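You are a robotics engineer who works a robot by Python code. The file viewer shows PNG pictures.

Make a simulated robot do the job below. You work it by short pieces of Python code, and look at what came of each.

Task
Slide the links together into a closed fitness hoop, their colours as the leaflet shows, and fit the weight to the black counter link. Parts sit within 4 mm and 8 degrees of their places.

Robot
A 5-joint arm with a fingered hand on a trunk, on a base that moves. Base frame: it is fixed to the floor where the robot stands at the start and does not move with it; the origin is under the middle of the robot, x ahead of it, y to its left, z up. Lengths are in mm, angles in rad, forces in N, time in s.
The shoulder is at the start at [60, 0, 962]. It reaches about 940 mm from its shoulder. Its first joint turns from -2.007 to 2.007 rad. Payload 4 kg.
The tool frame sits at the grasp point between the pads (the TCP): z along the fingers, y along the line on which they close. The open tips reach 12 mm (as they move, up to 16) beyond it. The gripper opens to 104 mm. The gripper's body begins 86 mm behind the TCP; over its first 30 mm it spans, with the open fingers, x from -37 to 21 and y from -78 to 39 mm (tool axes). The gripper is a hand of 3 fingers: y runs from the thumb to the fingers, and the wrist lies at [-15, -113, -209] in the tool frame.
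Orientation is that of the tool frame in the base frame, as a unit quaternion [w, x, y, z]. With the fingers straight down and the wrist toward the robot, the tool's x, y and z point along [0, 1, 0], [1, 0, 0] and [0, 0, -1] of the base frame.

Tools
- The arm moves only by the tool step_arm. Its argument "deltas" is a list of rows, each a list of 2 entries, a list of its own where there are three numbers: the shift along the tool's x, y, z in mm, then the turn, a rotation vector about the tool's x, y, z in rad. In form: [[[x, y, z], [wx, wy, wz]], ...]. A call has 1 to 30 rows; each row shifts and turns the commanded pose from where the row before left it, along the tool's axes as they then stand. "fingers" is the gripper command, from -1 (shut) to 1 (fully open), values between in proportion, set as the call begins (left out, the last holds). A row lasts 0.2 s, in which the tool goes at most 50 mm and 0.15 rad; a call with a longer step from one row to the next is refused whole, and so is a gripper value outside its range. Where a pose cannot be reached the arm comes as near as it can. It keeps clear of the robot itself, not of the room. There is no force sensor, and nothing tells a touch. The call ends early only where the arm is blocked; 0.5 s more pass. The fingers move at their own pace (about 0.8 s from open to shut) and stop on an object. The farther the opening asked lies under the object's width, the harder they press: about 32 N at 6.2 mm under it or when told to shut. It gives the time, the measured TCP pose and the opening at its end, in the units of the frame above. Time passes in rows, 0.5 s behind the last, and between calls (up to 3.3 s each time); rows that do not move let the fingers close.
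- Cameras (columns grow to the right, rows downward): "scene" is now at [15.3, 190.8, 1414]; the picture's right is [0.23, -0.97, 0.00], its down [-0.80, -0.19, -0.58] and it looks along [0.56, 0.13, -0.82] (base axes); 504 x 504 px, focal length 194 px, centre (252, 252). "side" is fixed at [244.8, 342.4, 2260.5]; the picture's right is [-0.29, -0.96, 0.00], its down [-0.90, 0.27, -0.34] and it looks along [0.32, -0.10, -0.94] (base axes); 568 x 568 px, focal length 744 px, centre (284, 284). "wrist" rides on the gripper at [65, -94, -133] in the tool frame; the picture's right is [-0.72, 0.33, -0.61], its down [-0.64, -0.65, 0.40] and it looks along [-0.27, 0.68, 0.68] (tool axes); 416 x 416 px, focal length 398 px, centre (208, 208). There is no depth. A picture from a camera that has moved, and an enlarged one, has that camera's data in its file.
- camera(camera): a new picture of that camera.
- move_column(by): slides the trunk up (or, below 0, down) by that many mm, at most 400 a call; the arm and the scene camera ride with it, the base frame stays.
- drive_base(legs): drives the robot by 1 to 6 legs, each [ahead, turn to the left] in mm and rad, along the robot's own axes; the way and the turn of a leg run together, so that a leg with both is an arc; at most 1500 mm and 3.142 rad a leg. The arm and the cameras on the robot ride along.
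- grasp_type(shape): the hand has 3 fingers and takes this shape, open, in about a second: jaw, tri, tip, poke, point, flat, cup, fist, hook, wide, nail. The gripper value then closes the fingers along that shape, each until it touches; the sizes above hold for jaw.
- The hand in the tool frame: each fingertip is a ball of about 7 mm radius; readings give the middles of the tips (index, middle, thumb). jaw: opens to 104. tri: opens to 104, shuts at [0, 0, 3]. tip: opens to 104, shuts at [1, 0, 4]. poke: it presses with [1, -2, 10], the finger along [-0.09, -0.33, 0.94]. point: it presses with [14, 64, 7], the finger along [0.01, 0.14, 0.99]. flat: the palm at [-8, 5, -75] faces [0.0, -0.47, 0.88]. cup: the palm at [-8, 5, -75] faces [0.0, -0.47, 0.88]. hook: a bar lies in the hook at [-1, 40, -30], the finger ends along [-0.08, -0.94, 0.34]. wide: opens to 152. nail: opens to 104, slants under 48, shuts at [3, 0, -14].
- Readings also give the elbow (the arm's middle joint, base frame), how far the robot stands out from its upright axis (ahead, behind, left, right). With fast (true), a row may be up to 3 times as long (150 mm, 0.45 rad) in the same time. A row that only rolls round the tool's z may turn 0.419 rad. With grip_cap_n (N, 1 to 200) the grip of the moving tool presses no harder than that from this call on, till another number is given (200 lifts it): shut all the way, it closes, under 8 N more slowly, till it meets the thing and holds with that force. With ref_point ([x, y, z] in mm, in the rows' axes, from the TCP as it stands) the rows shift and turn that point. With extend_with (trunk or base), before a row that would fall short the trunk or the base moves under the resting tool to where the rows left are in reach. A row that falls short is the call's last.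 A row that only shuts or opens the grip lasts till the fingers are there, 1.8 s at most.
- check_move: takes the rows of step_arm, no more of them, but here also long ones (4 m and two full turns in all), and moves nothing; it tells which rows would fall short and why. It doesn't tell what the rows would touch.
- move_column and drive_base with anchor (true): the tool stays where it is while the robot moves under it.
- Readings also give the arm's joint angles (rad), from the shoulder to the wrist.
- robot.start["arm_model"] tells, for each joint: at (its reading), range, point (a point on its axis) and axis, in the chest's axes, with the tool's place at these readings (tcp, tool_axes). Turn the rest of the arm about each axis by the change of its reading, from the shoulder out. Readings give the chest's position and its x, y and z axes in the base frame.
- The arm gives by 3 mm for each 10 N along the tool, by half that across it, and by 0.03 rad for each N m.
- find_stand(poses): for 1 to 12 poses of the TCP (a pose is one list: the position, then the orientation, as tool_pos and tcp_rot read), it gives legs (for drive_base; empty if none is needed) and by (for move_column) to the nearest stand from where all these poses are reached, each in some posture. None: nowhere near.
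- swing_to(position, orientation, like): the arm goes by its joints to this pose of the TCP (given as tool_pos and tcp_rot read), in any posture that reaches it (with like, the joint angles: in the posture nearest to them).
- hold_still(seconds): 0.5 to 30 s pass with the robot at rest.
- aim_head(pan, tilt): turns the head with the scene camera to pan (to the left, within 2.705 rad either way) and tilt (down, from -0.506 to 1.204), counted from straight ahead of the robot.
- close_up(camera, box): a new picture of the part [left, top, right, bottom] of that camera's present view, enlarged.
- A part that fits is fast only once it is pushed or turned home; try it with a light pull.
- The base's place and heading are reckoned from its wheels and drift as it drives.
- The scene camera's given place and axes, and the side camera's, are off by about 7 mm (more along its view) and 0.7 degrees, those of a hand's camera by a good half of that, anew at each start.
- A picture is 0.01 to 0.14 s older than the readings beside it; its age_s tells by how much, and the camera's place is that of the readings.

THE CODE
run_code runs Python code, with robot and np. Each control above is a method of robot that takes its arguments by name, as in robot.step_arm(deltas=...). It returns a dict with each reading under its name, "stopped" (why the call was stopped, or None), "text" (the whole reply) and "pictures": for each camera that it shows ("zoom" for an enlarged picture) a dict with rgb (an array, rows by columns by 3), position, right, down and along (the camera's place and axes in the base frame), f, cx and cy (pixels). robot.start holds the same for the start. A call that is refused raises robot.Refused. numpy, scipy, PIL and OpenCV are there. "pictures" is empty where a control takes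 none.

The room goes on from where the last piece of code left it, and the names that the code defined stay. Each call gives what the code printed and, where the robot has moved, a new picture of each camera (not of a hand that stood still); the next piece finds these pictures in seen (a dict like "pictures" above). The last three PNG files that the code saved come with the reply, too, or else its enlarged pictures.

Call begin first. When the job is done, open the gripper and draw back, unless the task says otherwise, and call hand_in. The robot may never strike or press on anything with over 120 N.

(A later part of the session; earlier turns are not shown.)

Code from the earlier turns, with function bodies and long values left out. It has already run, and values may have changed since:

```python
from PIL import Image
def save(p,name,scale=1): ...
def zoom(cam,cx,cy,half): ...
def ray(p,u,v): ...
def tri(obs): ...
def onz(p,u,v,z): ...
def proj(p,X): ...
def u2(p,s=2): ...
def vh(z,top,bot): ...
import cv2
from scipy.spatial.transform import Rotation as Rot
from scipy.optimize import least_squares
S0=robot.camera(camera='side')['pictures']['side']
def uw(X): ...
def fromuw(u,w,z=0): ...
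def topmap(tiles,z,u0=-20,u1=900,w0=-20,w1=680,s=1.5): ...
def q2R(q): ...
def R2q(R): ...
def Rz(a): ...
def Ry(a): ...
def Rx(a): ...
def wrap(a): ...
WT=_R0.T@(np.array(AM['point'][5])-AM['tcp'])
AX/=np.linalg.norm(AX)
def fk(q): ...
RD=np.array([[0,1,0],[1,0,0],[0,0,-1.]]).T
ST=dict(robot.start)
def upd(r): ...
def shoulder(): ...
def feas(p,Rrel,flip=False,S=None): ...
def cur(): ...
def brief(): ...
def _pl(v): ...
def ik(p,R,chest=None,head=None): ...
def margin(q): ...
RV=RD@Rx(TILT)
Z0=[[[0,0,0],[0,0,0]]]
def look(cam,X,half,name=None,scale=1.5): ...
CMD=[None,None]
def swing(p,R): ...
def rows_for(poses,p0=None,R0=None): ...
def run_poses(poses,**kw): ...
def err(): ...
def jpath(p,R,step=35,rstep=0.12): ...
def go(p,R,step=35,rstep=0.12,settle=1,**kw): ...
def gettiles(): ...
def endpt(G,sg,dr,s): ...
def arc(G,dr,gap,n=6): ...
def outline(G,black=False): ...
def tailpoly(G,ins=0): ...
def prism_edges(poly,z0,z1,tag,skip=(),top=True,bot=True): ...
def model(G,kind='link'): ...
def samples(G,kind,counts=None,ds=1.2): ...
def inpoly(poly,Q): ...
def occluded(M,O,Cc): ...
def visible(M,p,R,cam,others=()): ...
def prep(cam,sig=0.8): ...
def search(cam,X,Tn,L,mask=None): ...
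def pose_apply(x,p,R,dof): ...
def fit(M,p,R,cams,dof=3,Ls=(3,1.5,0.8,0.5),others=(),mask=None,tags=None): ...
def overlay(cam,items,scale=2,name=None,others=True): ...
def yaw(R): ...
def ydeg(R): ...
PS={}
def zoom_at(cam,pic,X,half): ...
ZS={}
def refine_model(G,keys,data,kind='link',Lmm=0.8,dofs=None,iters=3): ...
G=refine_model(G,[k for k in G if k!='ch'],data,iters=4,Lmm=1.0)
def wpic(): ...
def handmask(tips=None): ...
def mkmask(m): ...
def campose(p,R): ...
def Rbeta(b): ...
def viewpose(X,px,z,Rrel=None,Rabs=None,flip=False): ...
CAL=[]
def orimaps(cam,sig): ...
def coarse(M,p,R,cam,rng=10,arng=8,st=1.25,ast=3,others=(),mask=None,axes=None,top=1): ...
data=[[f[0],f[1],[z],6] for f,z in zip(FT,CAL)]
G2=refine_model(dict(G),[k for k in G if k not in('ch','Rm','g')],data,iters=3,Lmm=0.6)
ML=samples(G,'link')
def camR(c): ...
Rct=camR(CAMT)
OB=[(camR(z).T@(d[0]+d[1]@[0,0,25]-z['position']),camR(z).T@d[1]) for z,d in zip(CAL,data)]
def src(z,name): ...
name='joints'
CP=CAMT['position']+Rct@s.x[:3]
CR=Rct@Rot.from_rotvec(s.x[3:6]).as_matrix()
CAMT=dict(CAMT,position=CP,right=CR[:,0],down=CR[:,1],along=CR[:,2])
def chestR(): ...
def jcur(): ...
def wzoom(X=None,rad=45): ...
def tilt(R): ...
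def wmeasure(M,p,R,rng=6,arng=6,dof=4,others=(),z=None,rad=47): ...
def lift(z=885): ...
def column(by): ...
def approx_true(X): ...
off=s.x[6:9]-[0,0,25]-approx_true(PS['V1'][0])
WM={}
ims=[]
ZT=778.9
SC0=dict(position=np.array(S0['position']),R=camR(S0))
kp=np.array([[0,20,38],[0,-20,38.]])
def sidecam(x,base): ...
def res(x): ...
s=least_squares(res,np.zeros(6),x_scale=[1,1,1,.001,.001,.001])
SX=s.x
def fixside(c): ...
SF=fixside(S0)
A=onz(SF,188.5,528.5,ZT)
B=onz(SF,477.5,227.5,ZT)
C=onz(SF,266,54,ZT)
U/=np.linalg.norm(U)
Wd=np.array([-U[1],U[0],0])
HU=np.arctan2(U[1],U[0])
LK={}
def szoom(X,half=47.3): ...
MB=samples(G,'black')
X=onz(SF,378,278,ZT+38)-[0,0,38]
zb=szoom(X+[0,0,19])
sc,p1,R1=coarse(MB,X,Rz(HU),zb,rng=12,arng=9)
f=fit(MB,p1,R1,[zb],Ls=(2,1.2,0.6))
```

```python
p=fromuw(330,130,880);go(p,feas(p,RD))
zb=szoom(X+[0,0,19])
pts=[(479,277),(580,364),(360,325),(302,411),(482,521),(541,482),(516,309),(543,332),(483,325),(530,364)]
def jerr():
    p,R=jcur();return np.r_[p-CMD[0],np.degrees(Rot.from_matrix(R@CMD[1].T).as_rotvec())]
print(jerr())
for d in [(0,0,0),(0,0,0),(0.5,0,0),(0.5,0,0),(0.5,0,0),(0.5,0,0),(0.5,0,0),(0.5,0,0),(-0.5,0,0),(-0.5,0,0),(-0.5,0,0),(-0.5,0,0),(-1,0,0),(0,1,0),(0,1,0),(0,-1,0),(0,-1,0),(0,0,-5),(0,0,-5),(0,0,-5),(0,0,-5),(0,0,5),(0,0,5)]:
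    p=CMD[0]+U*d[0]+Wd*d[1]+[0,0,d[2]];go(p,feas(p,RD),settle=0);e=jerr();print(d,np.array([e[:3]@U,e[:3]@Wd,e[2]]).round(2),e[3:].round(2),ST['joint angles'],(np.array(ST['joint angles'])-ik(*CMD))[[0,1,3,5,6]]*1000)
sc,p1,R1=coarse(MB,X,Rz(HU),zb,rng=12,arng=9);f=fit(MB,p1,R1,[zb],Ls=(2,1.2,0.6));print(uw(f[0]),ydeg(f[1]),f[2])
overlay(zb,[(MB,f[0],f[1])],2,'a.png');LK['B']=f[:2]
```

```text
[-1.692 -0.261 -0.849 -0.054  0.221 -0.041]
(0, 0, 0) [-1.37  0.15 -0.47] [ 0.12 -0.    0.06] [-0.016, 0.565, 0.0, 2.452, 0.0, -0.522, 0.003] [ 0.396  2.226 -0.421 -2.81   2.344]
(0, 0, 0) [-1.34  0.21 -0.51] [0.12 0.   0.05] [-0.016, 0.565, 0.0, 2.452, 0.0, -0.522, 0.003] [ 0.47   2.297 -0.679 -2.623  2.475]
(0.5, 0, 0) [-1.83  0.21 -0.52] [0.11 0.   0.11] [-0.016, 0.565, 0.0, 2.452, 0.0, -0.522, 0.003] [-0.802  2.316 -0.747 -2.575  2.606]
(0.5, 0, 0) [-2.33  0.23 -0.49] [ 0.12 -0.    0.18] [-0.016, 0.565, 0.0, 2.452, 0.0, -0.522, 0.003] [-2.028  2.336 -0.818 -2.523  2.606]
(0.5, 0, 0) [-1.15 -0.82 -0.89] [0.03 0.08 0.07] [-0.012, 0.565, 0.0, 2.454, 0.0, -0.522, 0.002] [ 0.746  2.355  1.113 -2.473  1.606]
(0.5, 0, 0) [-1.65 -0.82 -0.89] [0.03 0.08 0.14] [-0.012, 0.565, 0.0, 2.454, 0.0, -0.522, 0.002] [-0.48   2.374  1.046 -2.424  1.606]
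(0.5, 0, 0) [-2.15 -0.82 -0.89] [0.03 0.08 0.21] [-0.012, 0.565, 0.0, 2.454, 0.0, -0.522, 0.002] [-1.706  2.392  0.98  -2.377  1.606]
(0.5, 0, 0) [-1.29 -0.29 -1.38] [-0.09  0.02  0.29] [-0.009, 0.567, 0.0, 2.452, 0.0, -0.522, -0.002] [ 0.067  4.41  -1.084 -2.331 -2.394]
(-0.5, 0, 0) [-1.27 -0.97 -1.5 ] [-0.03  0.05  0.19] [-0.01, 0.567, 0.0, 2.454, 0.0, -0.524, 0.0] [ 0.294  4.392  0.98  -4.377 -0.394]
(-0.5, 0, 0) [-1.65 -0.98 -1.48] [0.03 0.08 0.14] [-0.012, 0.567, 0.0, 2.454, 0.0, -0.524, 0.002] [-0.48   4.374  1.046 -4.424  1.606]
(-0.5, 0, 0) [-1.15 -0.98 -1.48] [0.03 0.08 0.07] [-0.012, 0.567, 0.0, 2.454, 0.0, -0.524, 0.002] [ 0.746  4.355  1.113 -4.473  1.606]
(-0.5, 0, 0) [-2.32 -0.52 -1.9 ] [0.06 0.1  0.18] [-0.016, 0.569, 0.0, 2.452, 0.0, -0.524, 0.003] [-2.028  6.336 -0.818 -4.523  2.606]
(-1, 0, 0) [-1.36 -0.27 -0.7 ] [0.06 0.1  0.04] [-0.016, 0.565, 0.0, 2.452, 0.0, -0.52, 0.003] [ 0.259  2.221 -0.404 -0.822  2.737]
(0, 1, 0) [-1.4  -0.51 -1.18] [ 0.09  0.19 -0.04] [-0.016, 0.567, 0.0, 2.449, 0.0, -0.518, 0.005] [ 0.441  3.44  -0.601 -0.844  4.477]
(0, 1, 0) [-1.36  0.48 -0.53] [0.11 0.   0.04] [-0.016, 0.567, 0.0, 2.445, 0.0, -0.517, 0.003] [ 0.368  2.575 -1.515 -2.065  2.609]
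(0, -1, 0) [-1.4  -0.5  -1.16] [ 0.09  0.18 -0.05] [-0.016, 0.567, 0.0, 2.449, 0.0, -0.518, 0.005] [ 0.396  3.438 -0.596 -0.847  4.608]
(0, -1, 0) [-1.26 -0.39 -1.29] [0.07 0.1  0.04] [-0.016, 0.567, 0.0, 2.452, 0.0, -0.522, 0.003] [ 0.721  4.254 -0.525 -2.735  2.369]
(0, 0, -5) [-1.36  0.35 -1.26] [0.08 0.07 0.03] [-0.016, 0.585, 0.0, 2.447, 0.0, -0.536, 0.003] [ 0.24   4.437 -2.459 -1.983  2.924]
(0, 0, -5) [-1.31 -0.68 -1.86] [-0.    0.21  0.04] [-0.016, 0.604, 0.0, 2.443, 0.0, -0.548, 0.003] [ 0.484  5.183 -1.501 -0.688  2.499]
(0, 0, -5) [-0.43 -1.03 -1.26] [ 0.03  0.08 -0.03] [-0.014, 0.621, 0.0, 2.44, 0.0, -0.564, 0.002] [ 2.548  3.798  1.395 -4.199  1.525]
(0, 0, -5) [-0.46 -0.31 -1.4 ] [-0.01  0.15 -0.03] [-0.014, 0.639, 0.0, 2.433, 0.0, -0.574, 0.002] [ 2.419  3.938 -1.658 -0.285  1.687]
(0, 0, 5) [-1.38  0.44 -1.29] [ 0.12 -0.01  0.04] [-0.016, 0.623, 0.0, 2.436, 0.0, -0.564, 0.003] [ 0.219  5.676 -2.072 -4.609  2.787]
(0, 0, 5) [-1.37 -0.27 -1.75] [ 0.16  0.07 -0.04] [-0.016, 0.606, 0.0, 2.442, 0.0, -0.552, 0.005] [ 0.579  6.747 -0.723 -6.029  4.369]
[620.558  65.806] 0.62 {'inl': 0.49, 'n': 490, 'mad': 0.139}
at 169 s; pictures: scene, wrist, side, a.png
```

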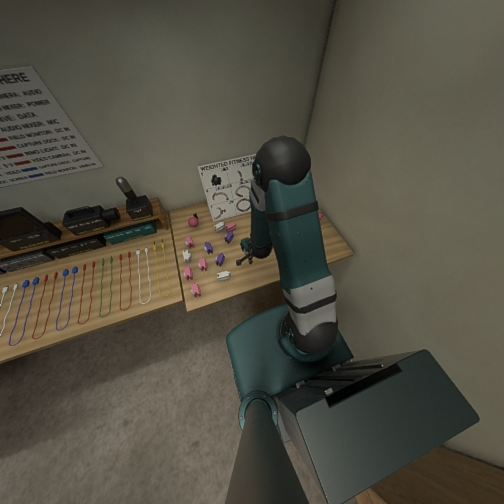

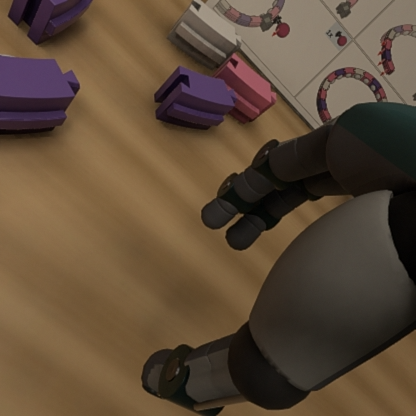

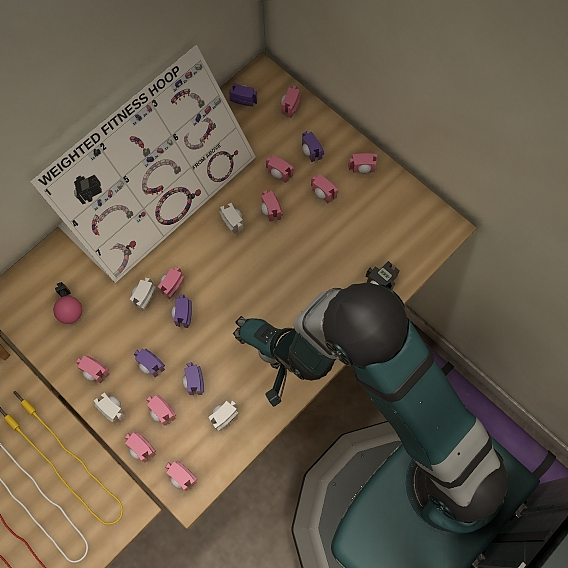

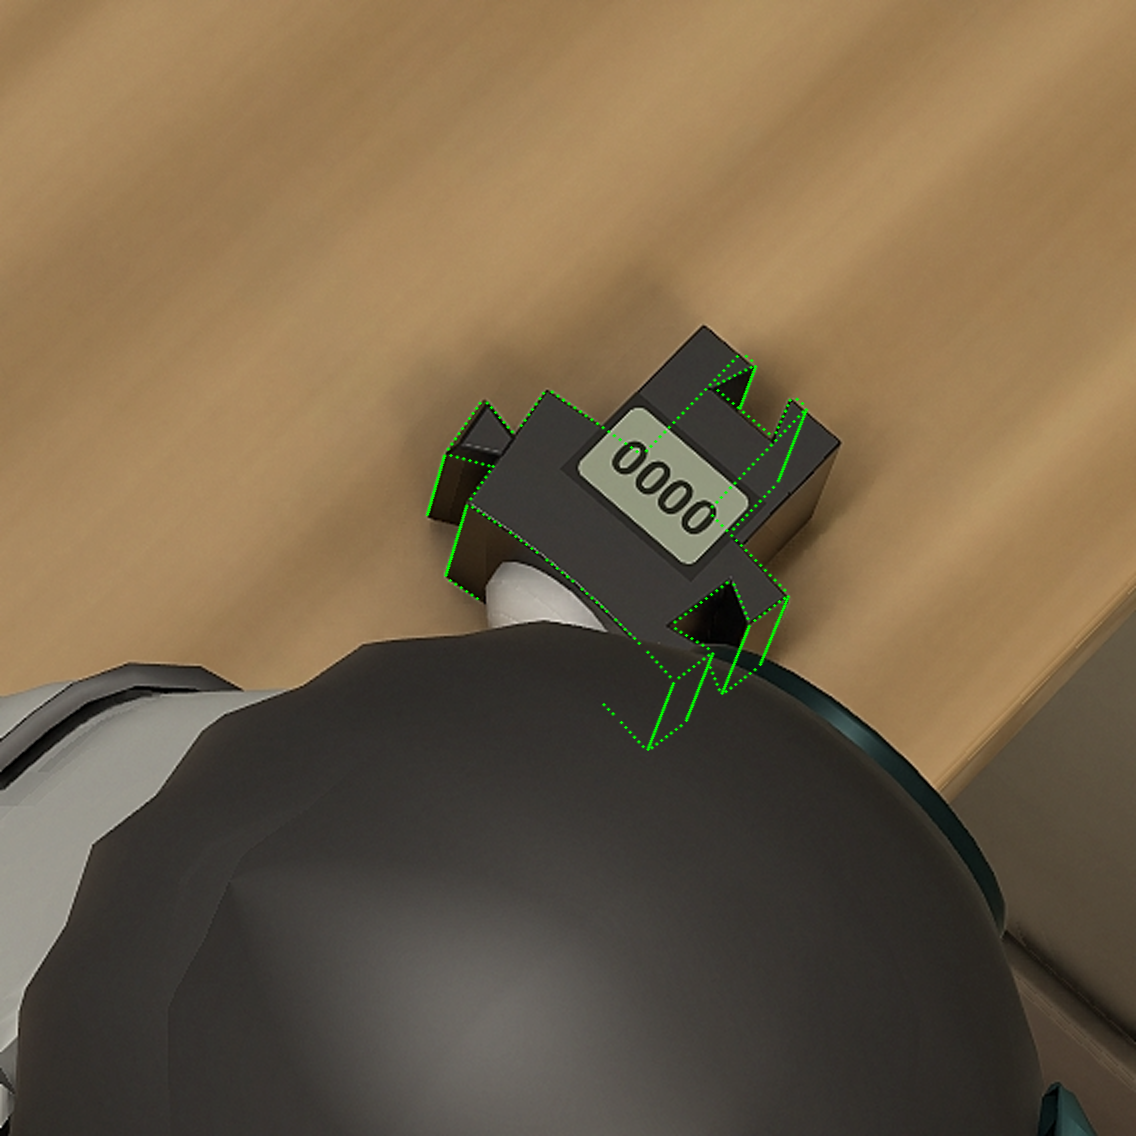

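```python
G.update(bw=30.,bx=39.,bLs=8.2);MB=samples(G,'black')
X=LK['B'][0];p,R=viewpose(X+LK['B'][1]@[10,0,19],(115,240),865,RD);print(ik(p,R))
go(p,R,settle=2)
f=wmeasure(MB,*LK['B'],dof=6,rad=55);print(uw(f[0]),f[0][2],ydeg(f[1]),tilt(f[1]),f[2])
zb['mask']=None
data=[[f[0],f[1],[f[3]],6]]
G=refine_model(G,['bw','bx','bLs'],data,'black',Lmm=1.5);MB=samples(G,'black')
LK['B']=(np.r_[data[0][0][:2],ZT],Rz(yaw(data[0][1])))
overlay(f[3],[(MB,*data[0][:2])],2,'a.png')
pB,RB=data[0][:2]
def truth():
    z=wzoom(pB+[0,0,20],55);f=fit(MB,pB,RB,[z],dof=6,Ls=(2,1,0.6),mask=z['mask']);pj,Rj=z['tool']
    dR=RB@f[1].T;return pB+dR@(pj-f[0]),dR@Rj
p0=CMD[0].copy()
for d in [(0,0,0),(0.4,0,0),(0.4,0,0),(0.4,0,0),(0.4,0,0),(-0.4,0,0),(-0.4,0,0),(-0.4,0,0),(-0.4,0,0),(0,.4,0),(0,.4,0),(0,.4,0),(0,-.4,0),(0,-.4,0),(0,-.4,0),(0,0,-5),(0,0,-5),(0,0,-5),(0,0,5),(0,0,5),(0,0,5)]:
    p=CMD[0]+CMD[1]@[d[0],d[1],0]+[0,0,d[2]];go(p,feas(p,RD),settle=0);pt,Rt=truth();print(d,(CMD[1].T@(pt-CMD[0])).round(2),np.degrees(Rot.from_matrix(CMD[1].T@Rt).as_rotvec()).round(2),(CMD[1].T@(jcur()[0]-CMD[0])).round(2))
```

```text
[ 0.783  0.618  0.     2.433  0.    -0.556  0.   ]
[620.302  65.549] 778.3472742389982 0.6 [0.003 0.222] {'inl': 0.77, 'n': 476, 'mad': 0.083, 's': 0.87}
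0 0.068 {'Rm': 165.8, 'T': 25.79, 'H': 37.94, 'g': 0.7, 'wm': 8.23, 'wb': 13.83, 'Ls': 8.5, 'wn': 6.91, 'wh': 12.43, 'Lt': 8.1, 'ch': 1.3, 'chz': 2.96, 'rz0': 14.44, 'rz1': 23.42, 'rp': 5.1, 'rg': 2.14, 'bw': 31.7, 'bx': 38.53, 'bLs': 8.08}
1 0.062 {'Rm': 165.8, 'T': 25.79, 'H': 37.94, 'g': 0.7, 'wm': 8.23, 'wb': 13.83, 'Ls': 8.5, 'wn': 6.91, 'wh': 12.43, 'Lt': 8.1, 'ch': 1.3, 'chz': 2.96, 'rz0': 14.44, 'rz1': 23.42, 'rp': 5.1, 'rg': 2.14, 'bw': 31.87, 'bx': 38.48, 'bLs': 8.06}
2 0.066 {'Rm': 165.8, 'T': 25.79, 'H': 37.94, 'g': 0.7, 'wm': 8.23, 'wb': 13.83, 'Ls': 8.5, 'wn': 6.91, 'wh': 12.43, 'Lt': 8.1, 'ch': 1.3, 'chz': 2.96, 'rz0': 14.44, 'rz1': 23.42, 'rp': 5.1, 'rg': 2.14, 'bw': 31.91, 'bx': 38.48, 'bLs': 8.05}
(0, 0, 0) [ 0.65 -2.25  0.75] [0.05 0.08 0.15] [ 0.93 -2.4   0.87]
(0.4, 0, 0) [ 0.15 -2.27  0.76] [0.03 0.08 0.16] [ 0.4  -1.79  0.07]
(0.4, 0, 0) [ 0.38 -1.26  2.06] [0.07 0.11 0.19] [ 0.52 -0.94  1.47]
(0.4, 0, 0) [-0.04 -1.4   1.86] [0.05 0.11 0.24] [ 0.09 -1.07  1.37]
(0.4, 0, 0) [ 0.5  -1.67  1.87] [0.04 0.17 0.26] [ 0.57 -1.98  1.6 ]
(-0.4, 0, 0) [ 0.94 -1.72  1.97] [0.08 0.16 0.2 ] [ 0.97 -1.98  1.6 ]
(-0.4, 0, 0) [ 0.56 -1.33  2.07] [0.05 0.13 0.19] [ 0.48 -1.47  2.08]
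(-0.4, 0, 0) [ 0.91 -1.33  2.12] [0.06 0.12 0.14] [ 0.88 -1.47  2.08]
(-0.4, 0, 0) [ 1.32 -1.34  2.11] [0.06 0.12 0.08] [ 1.28 -1.47  2.08]
(0, 0.4, 0) [ 0.56 -1.3   2.12] [0.05 0.07 0.11] [ 0.8  -1.53  2.03]
(0, 0.4, 0) [ 0.52 -1.71  2.17] [0.05 0.07 0.13] [ 0.8  -1.93  2.03]
(0, 0.4, 0) [ 0.97 -1.13  2.28] [0.04 0.11 0.08] [ 1.3  -1.04  2.38]
(0, -0.4, 0) [ 1.03 -0.76  2.29] [0.05 0.11 0.07] [ 1.29 -0.71  2.34]
(0, -0.4, 0) [ 0.76 -1.32  2.43] [0.05 0.09 0.11] [ 0.87 -1.3   1.9 ]
(0, -0.4, 0) [ 0.71 -0.87  2.4 ] [0.06 0.07 0.11] [ 0.87 -0.9   1.9 ]
(0, 0, -5) [ 0.76 -0.67  2.61] [0.08 0.08 0.12] [ 0.8  -0.6   2.18]
(0, 0, -5) [ 0.74 -0.93  3.1 ] [0.1  0.09 0.13] [ 0.9  -0.86  2.49]
(0, 0, -5) [ 0.76 -0.74  2.02] [0.07 0.08 0.13] [ 0.87 -1.13  1.99]
(0, 0, 5) [ 0.35 -1.65  1.58] [0.07 0.07 0.14] [ 0.8  -1.32  1.21]
(0, 0, 5) [ 0.73 -0.33  1.27] [-0.03  0.09  0.11] [ 0.9  -0.32  1.03]
(0, 0, 5) [ 0.43 -1.35  1.74] [0.08 0.07 0.12] [ 0.77 -0.91  1.47]
at 180 s; pictures: scene, wrist, side, a.png
```

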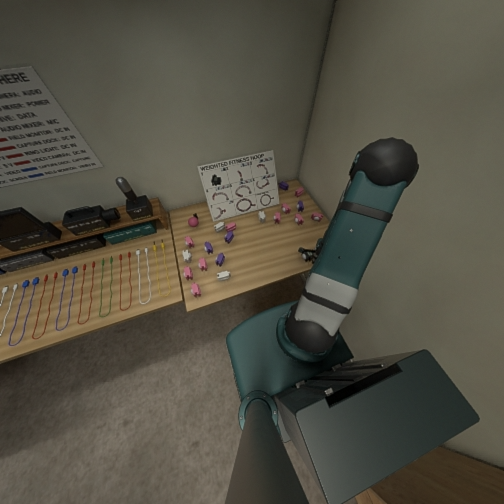

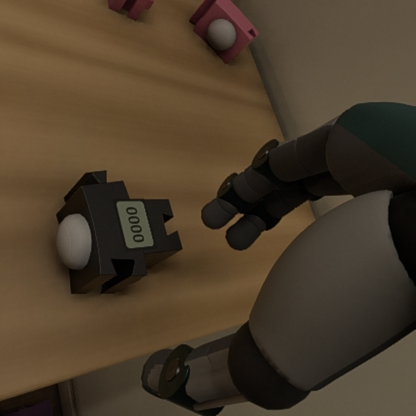

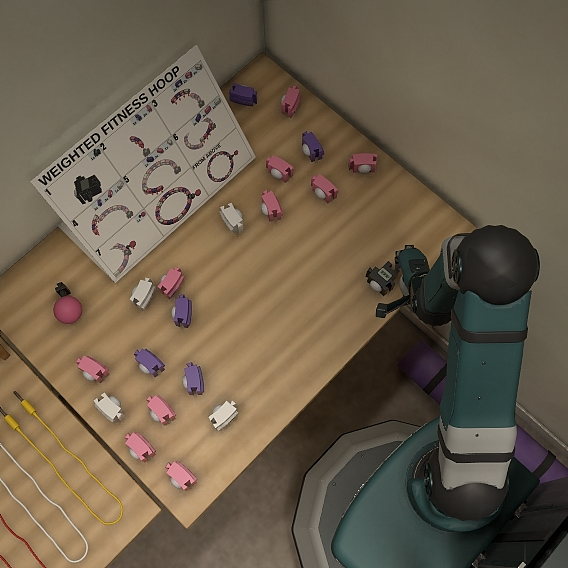

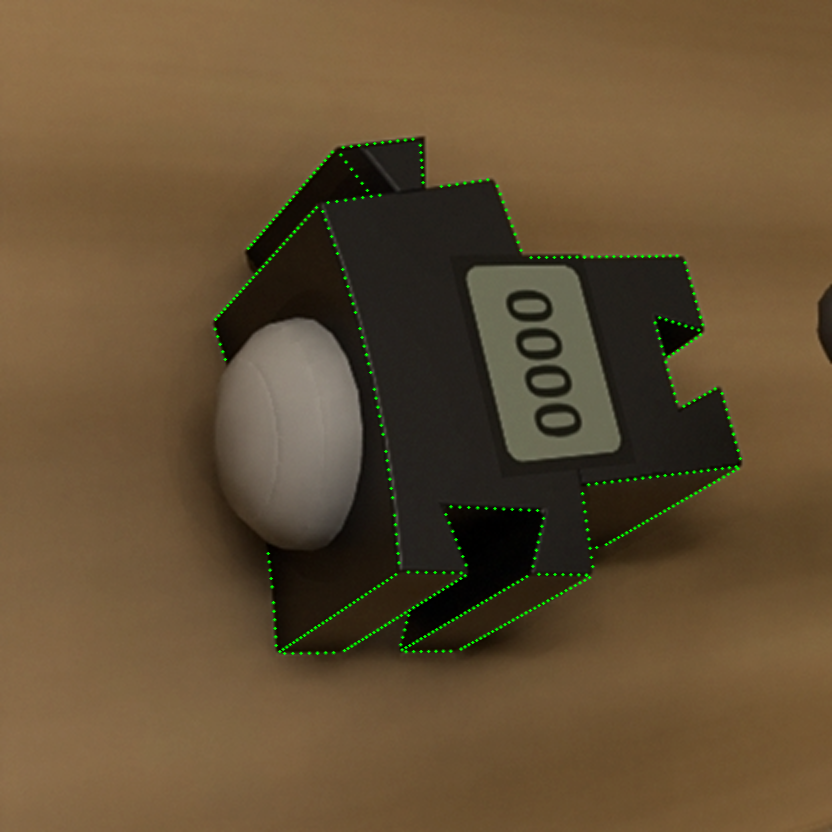

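```python
lift(950)
p=fromuw(350,200,1050);d=SF['position']-p;d/=np.linalg.norm(d)
best=None
for pit in np.arange(0.8,2.2,0.03):
    for ro in np.arange(-2.9,2.9,0.05):
        _,R1=fk([0,0,0,0,0,pit,ro]);lat=-(R1@WT)[1];dd=p[:2]-shoulder()[:2];R=Rz(np.arctan2(dd[1],dd[0])-np.arcsin(lat/np.linalg.norm(dd)))@R1
        s=-R[:,0]@d
        if best is None or s>best[0]: best=(s,R)
print(best[0],ik(p,best[1]))
p=fromuw(350,280,1050);R=feas(p,best[1]);print(ik(p,R))
go(fromuw(350,230,1050),feas(fromuw(350,230,1050),RD));go(p,R)
ims=[]
for g in (0.2,-0.1,-0.25):
    upd(robot.step_arm(deltas=Z0*7,fingers=g));pj,Rj=jcur();z=szoom(pj+Rj@[0,0,-30])
    # rectify: horizontal h and vertical v as they would be with the roll axis upright
    hh,vv=np.meshgrid(np.arange(-70,80,0.25),np.arange(110,-50,-0.25));eh=np.array([0,AX[2],-AX[1]]);ev=-AX
    Xt=hh[...,None]*eh+vv[...,None]*ev+[-5,0,0];q=proj(z,Xt.reshape(-1,3)@Rj.T+pj).reshape(hh.shape+(2,)).astype(np.float32)-0.5
    im=np.clip(cv2.remap(z['rgb'],q[...,0],q[...,1],cv2.INTER_LINEAR)*1.4,0,255).astype(np.uint8)
    for a in range(-60,80,20): cv2.line(im,((a+70)*4,0),((a+70)*4,640),(0,200,200),1)
    for a in range(-40,110,10): cv2.line(im,(0,(110-a)*4),(600,(110-a)*4),(0,200,200) if a else (255,255,0),1)
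    for t in ST['fingertips']: cv2.circle(im,(int((t@eh+70)*4),int((110-t@ev)*4)),28,(255,0,0),1)
    ims.append(im);print(g,ST['fingertips'])
Image.fromarray(np.hstack(ims)).save('a.png')
```

```text
0.9997529826695769 [-0.084  0.904  0.     2.462  0.    -2.056 -1.8  ]
[-0.072  0.902  0.     2.238  0.    -1.83  -1.8  ]
0.2 [[7.4, 37.6, 3.5], [-9.5, 38.2, 4.2], [0.2, -38.7, 3.7]]
-0.1 [[8.2, 31.6, 4.8], [-8.1, 30.3, 3.6], [0.2, -30.9, 2.4]]
-0.25 [[7.5, 26.0, 3.6], [-9.1, 26.1, 4.9], [0.0, -26.7, 3.2]]
at 194 s; pictures: scene, wrist, side, a.png
```

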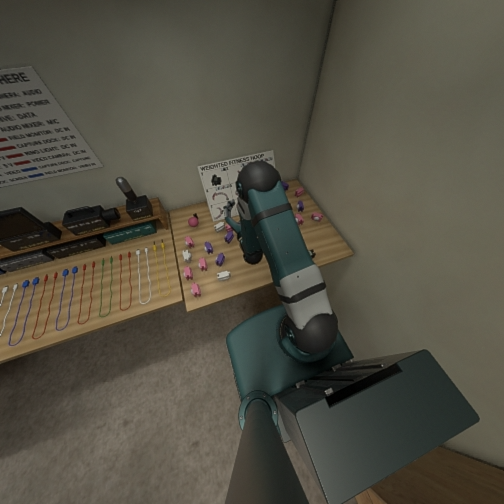

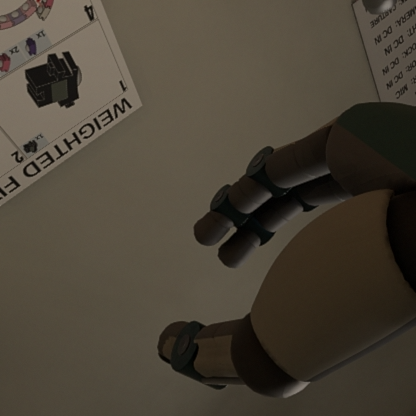

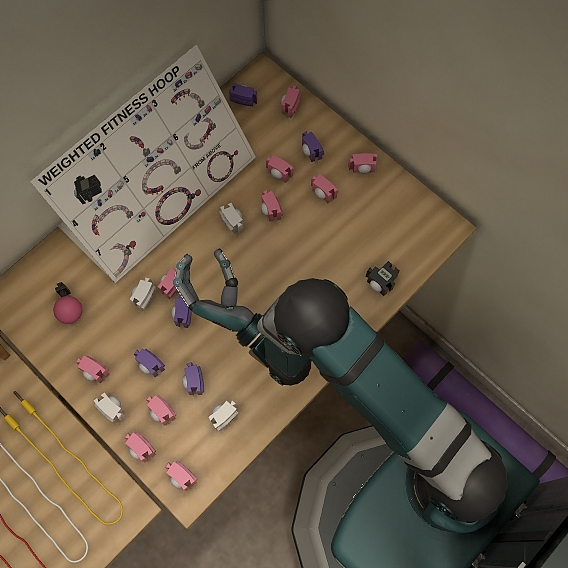

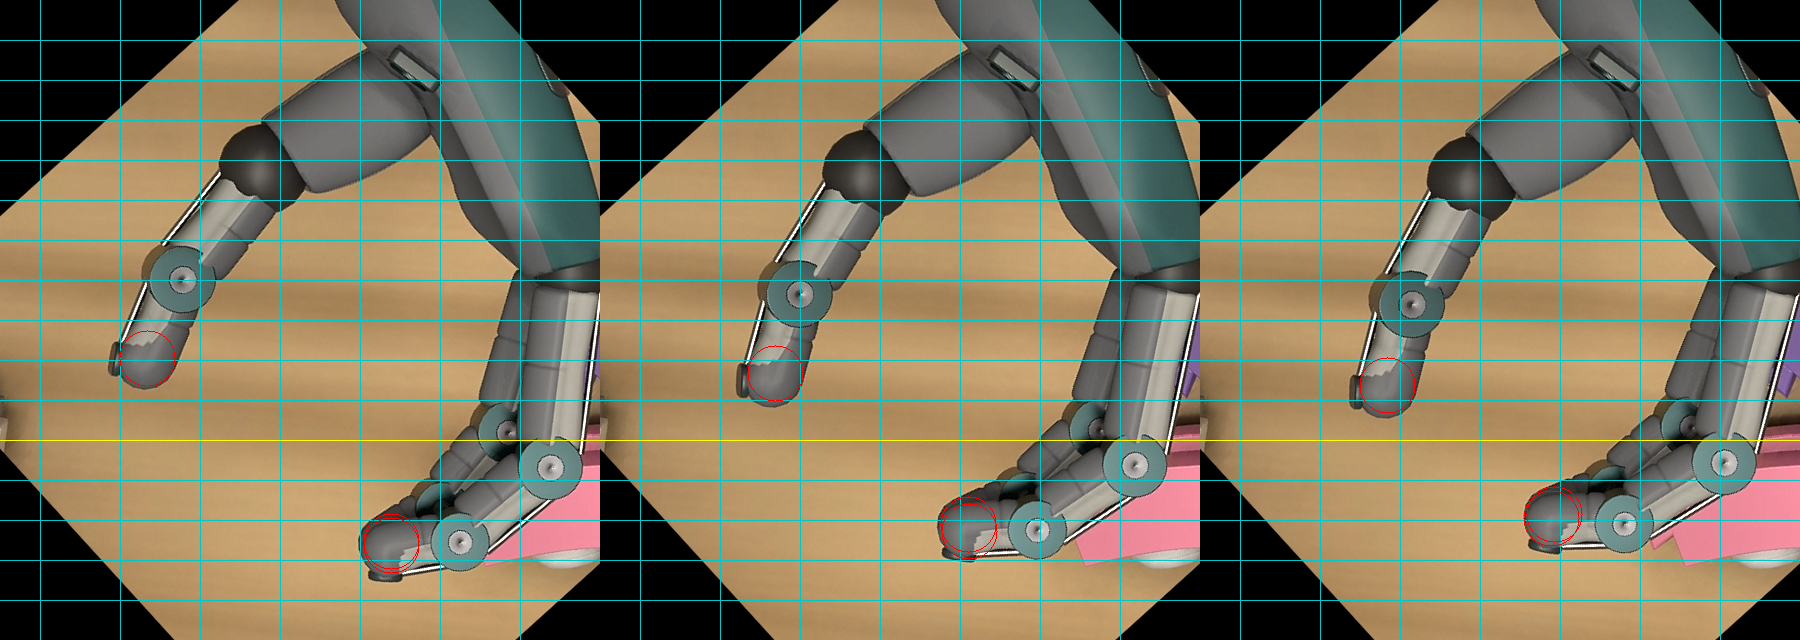

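```python
def reproject(p,R):
    """nearest pose in reach of the five joints: keep the TCP, the roll-axis pitch and the roll"""
    q=ik(p,R);pp,R1=fk([0,0,0,0,0,q[1]+q[3]+q[5],q[6]]);lat=-(R1@WT)[1];d=p[:2]-shoulder()[:2]
    return Rz(np.arctan2(d[1],d[0])-np.arcsin(lat/np.linalg.norm(d)))@R1
def servo(p,R,tol=0.6,n=3,bias=None,step=35,**kw):
    p=np.array(p,float);b=np.zeros(3) if bias is None else bias
    go(p+b,reproject(p+b,R),step=step,**kw)
    for i in range(n):
        e=p-jcur()[0]
        if abs(e).max()<tol: break
        c=CMD[0]+np.clip(e,-4,4)*0.9;go(c,reproject(c,R),settle=0)
    return CMD[0]-p
def fing(g,n=4,**kw): return upd(robot.step_arm(deltas=Z0*n,fingers=g,**kw))
p=fromuw(330,200,1000);go(p,feas(p,RD))
fing(-0.15)
pl,Rl=LK['W3'];Rg=Rz(yaw(Rl))@RV
pg=pl+Rl@[4.6,0,31.5];print(ik(pg,Rg),ik(pg+[0,0,100],Rg))
go(pg+Rl@[4,0,90],Rg);
b=servo(pg+Rl@[4,0,45],Rg)
f=wmeasure(ML,pl,Rl,dof=3);print(f[0]-pl,ydeg(f[1])-ydeg(Rl),f[2]);overlay(f[3],[(ML,*f[:2])],1.5,'a.png')
pl,Rl=f[:2];LK['W3']=f[:2];Rg=Rz(yaw(Rl))@RV;pg=pl+Rl@[4.6,0,31.5]
b=servo(pg+Rl@[4,0,8],Rg,bias=b,step=15);print(b)
b=servo(pg+Rl@[2,0,0],Rg,bias=b,step=4);print(b,jcur()[0]-pg,ST['fingertips'])
z=look('scene',pg,22,'b.png',1.5);w=wpic();save(w,'c.png',2)
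```

```text
[-0.475  0.784  0.     2.132  0.     0.226 -2.616] [-0.475  0.498  0.     2.197  0.     0.447 -2.616]
[-0.418 -0.4    0.   ] 0.03999999999999204 {'inl': 0.91, 'n': 360, 'mad': 0.116, 's': 0.8}
[-0.527 -2.548  0.554]
[ 0.93  -1.881  0.183] [-2.102 -0.833 -0.273] [[8.9, 29.4, 4.3], [-9.4, 29.2, 3.3], [0.0, -29.6, 3.1]]
at 212 s; pictures: scene, wrist, side, a.png, b.png, c.png
```

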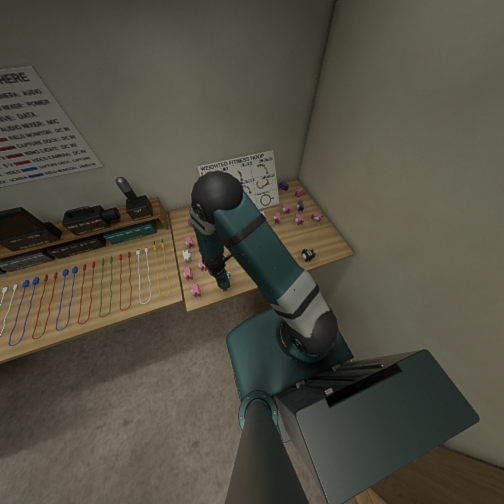

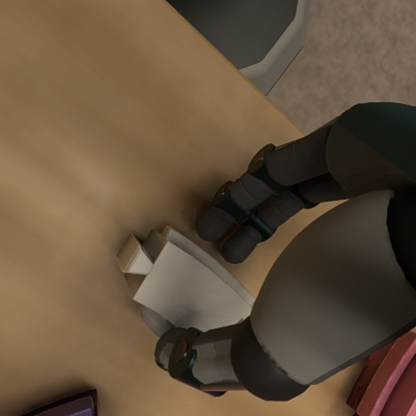

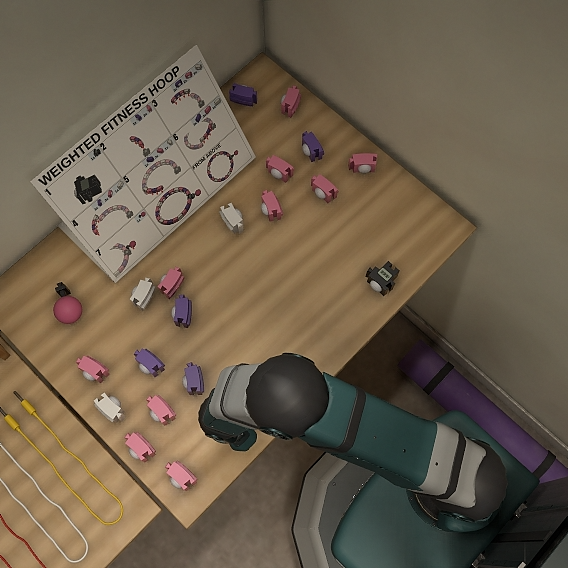

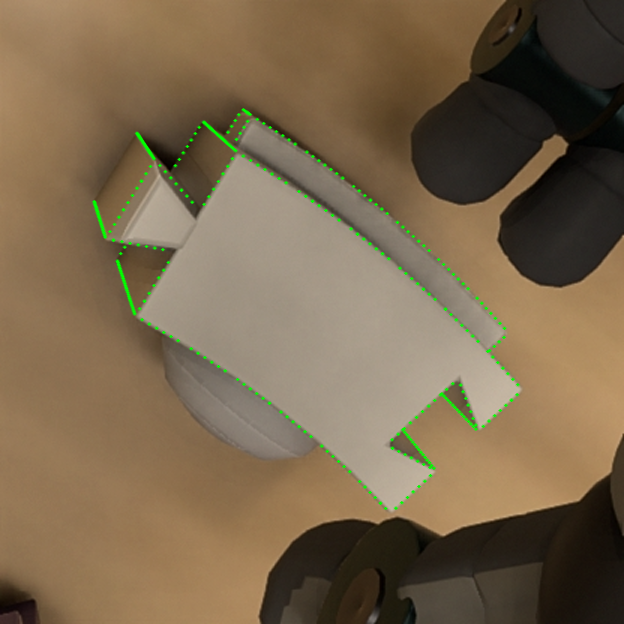

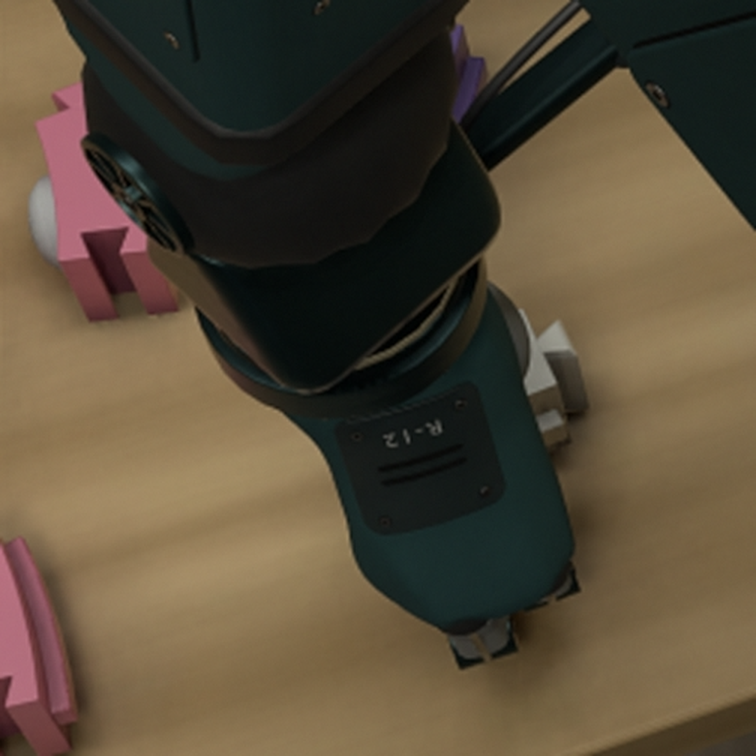

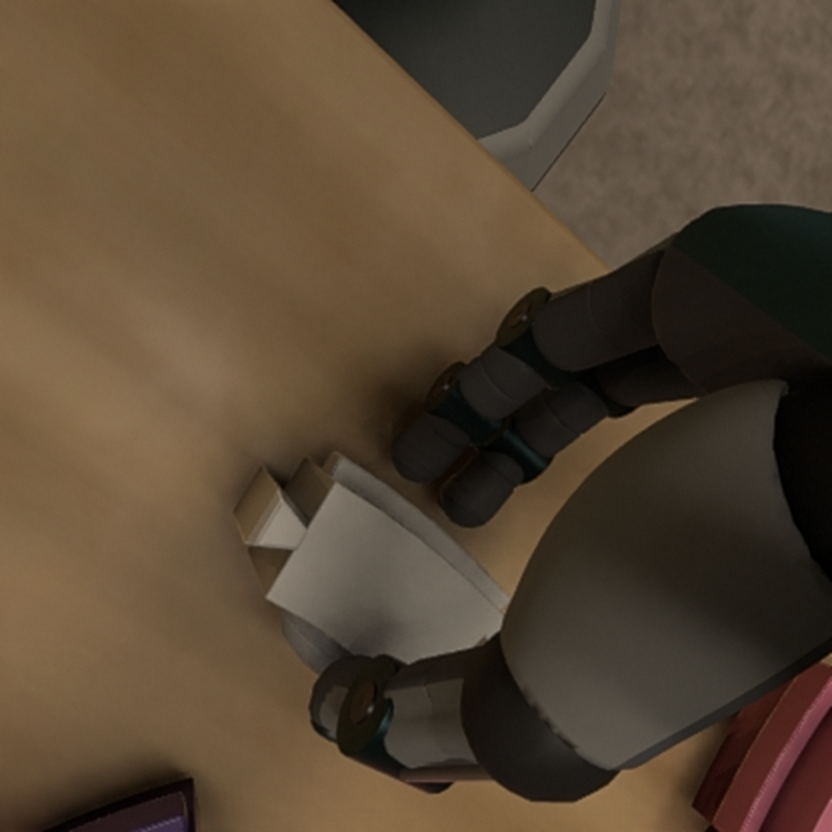

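```python
b=servo(pg+Rl@[0,0,-0.8],Rg,bias=b,step=4);print(Rl.T@(jcur()[0]-pl))
def tipsL(pl,Rl):
    pj,Rj=jcur();return ((np.array(ST['fingertips'])@Rj.T+pj)-pl)@Rl
print(tipsL(pl,Rl))
r=fing(-1,n=6,grip_cap_n=4);print(r['text']);print(tipsL(pl,Rl))
f=wmeasure(ML,pl,Rl,dof=6,rng=5);print(Rl.T@(f[0]-pl),ydeg(f[1])-ydeg(Rl),tilt(f[1]),f[2]);overlay(f[3],[(ML,*f[:2])],2,'a.png');
```

```text
[ 4.345  0.13  30.881]
[[ 25.126   9.036   9.646]
 [ 25.619  -9.261  10.604]
 [-21.096   0.098  46.325]]
time_s: 214.2
tool_pos: [521.6, 389.2, 810.7]
tcp_rot: [-0.269, 0.801, -0.507, 0.17]
grip_width: 35.0
shape: tri
fingertips: [[8.0, 24.1, 3.7], [-9.2, 23.2, 4.4], [-0.2, -25.9, 2.9]]
joint angles: [-0.471, 0.785, 0.0, 2.138, 0.0, 0.216, -2.62]
elbow: [418.8, 293.3, 1383.8]
joints allow a turn about the tool's z of: [0.0, 0.0]
trunk travel left (down, up): [-685.0, 305.0]
robot x, y, heading: [210.8, 48.0, 0.489]
stands out: [466.0, 286.0, 326.0, 326.0]
chest position: [212.2, 46.3, 1169.2]
chest axes: [[0.8814, 0.4724, 0.0], [-0.4724, 0.8814, -0.0002], [-0.0001, 0.0001, 1.0]]
head pan, tilt: [-0.349, 1.0]
[[ 22.294   8.744  13.088]
 [ 21.198  -8.458  13.093]
 [-17.06    0.48   43.923]]
[-1.19   0.402  0.246] -0.3100000000000023 [0.434 0.124] {'inl': 0.94, 'n': 216, 'mad': 0.125, 's': 0.47}
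at 214 s; pictures: scene, wrist, side, a.png
```

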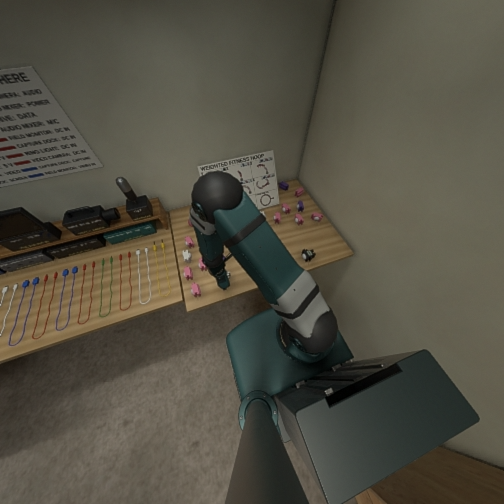

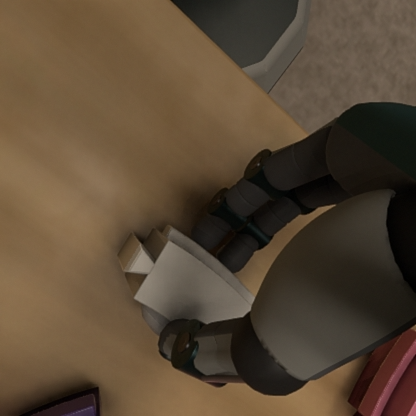

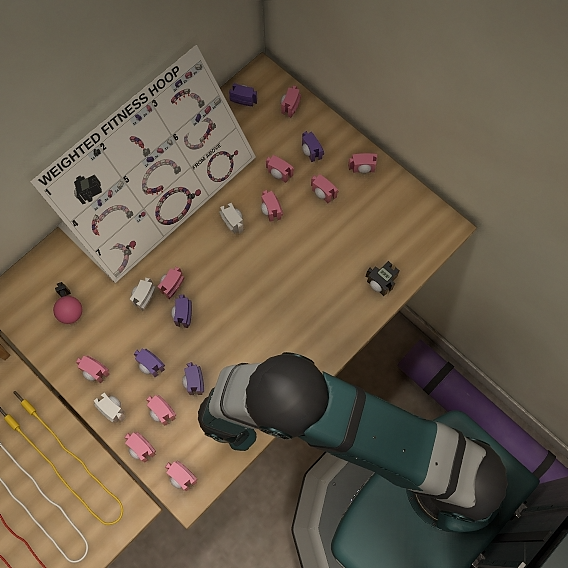

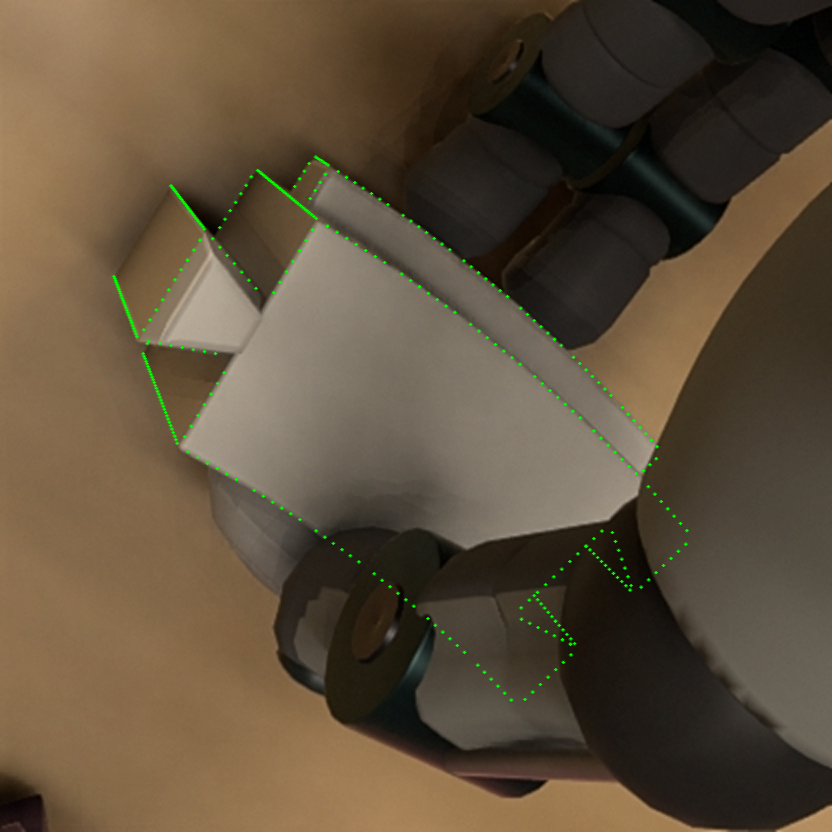

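```python
def inhand(f):
    pj,Rj=f[3]['tool'];return Rj.T@(f[0]-pj),Rj.T@f[1]
def held(H):
    pj,Rj=jcur();return pj+Rj@H[0],Rj@H[1]
H0=inhand(f)
go(CMD[0]+[0,0,8],CMD[1],step=4,settle=3)
pe,Re=held(H0);f=wmeasure(ML,pe,Re,dof=6,rng=4);print(Re.T@(f[0]-pe),ydeg(f[1])-ydeg(Re),tilt(f[1]),f[2],f[0][2]-ZT);overlay(f[3],[(ML,*f[:2])],2,'a.png');print(tipsL(*f[:2]),ST['grip_width'])
```

```text
[-6.123 -1.201 -7.226] 2.8900000000000006 [ 1.319 -1.011] {'inl': 0.42, 'n': 197, 'mad': 0.147, 's': 0.2} 0.9519874186883044
[[19.046 11.138 27.614]
 [19.085 -7.297 27.167]
 [-1.445  2.982 43.336]] 7.4
at 216 s; pictures: scene, wrist, side, a.png
```

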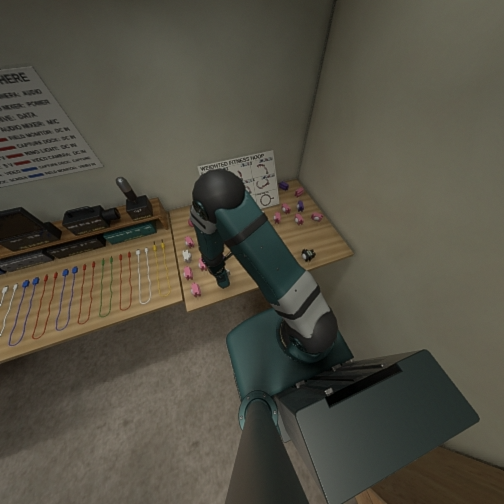

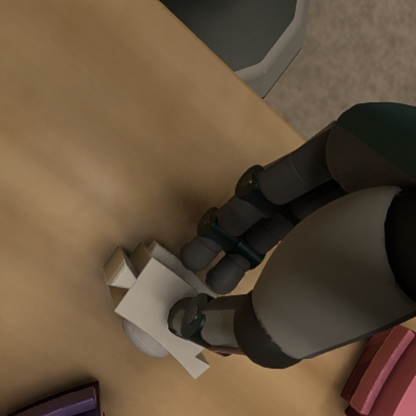

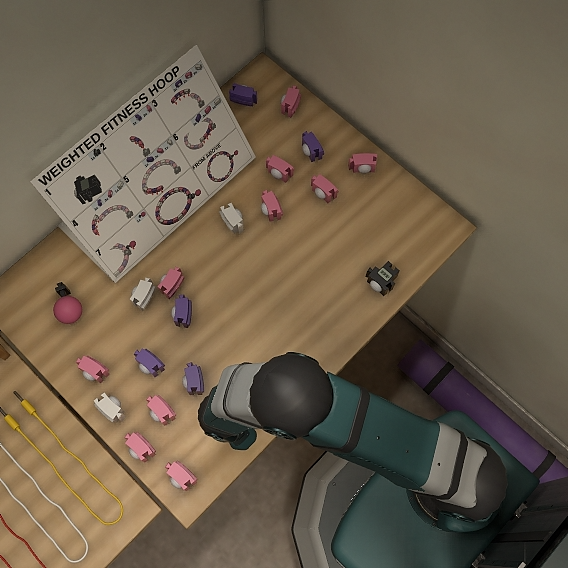

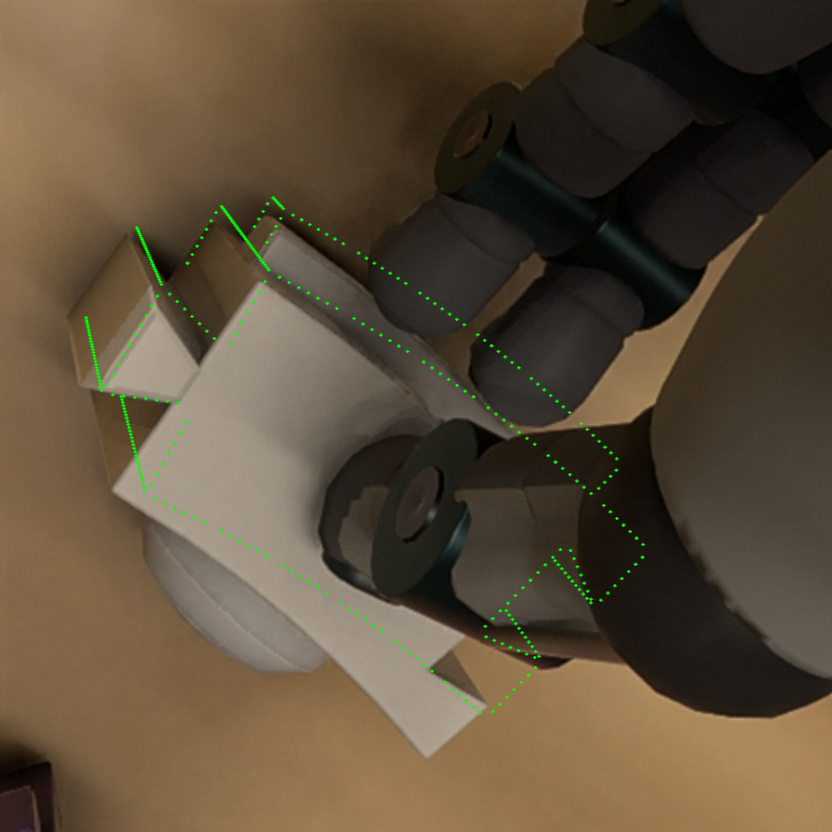

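```python
fing(-0.1,n=5,grip_cap_n=200);go(CMD[0]+[0,0,50],CMD[1],step=12);fing(0.2)
f=wmeasure(ML,pl+Rl@[-8,0,0],Rl,dof=3,rng=10,arng=18);print(Rl.T@(f[0]-pl),ydeg(f[1]),f[2]);LK['W3']=f[:2]
def level_grasp(p,yaz,flip=None,S=None):
    """tool orientation with the closing axis level at azimuth yaz and the TCP at p; returns R, beta, flip"""
    best=None
    for fl in ([False,True] if flip is None else [flip]):
        def e(b): R=feas(p,Rbeta(b),fl,S);return wrap(np.arctan2(R[1,1],R[0,1])-yaz)
        bs=np.linspace(-1.3,1.3,53);es=np.array([e(b) for b in bs])
        for i in range(52):
            if es[i]*es[i+1]<=0 and abs(es[i])<1:
                from scipy.optimize import brentq
                b=brentq(e,bs[i],bs[i+1]);best=(feas(p,Rbeta(b),fl,S),b,fl)
    return best
pl,Rl=LK['W3'];print(np.degrees(level_grasp(pl+[0,0,19],yaw(Rl)+np.pi)[1]))
overlay(f[3],[(ML,*f[:2])],1.5,'a.png')
for k in LK:
    pl,Rl=LK[k];d=pl-shoulder();print(k,round(np.degrees(wrap(yaw(Rl)+np.pi-np.arctan2(d[1],d[0])))),round(np.hypot(*d[:2])),end=' | ')
```

```text
[-12.753   0.409   0.   ] -96.31 {'inl': 0.92, 'n': 368, 'mad': 0.095, 's': 0.83}
19.22225402392109
P1 10 657 | P2 86 671 | P3 124 748 | P4 121 671 | P5 174 718 | P6 54 903 | P7 78 690 | P8 61 529 | P9 55 547 | P10 53 459 | V1 37 595 | V2 76 591 | V3 38 494 | V4 102 778 | V5 -38 957 | W1 -91 689 | W2 11 686 | W3 -28 421 | W4 -116 630 | B 129 437 |
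at 220 s; pictures: scene, wrist, side, a.png
```

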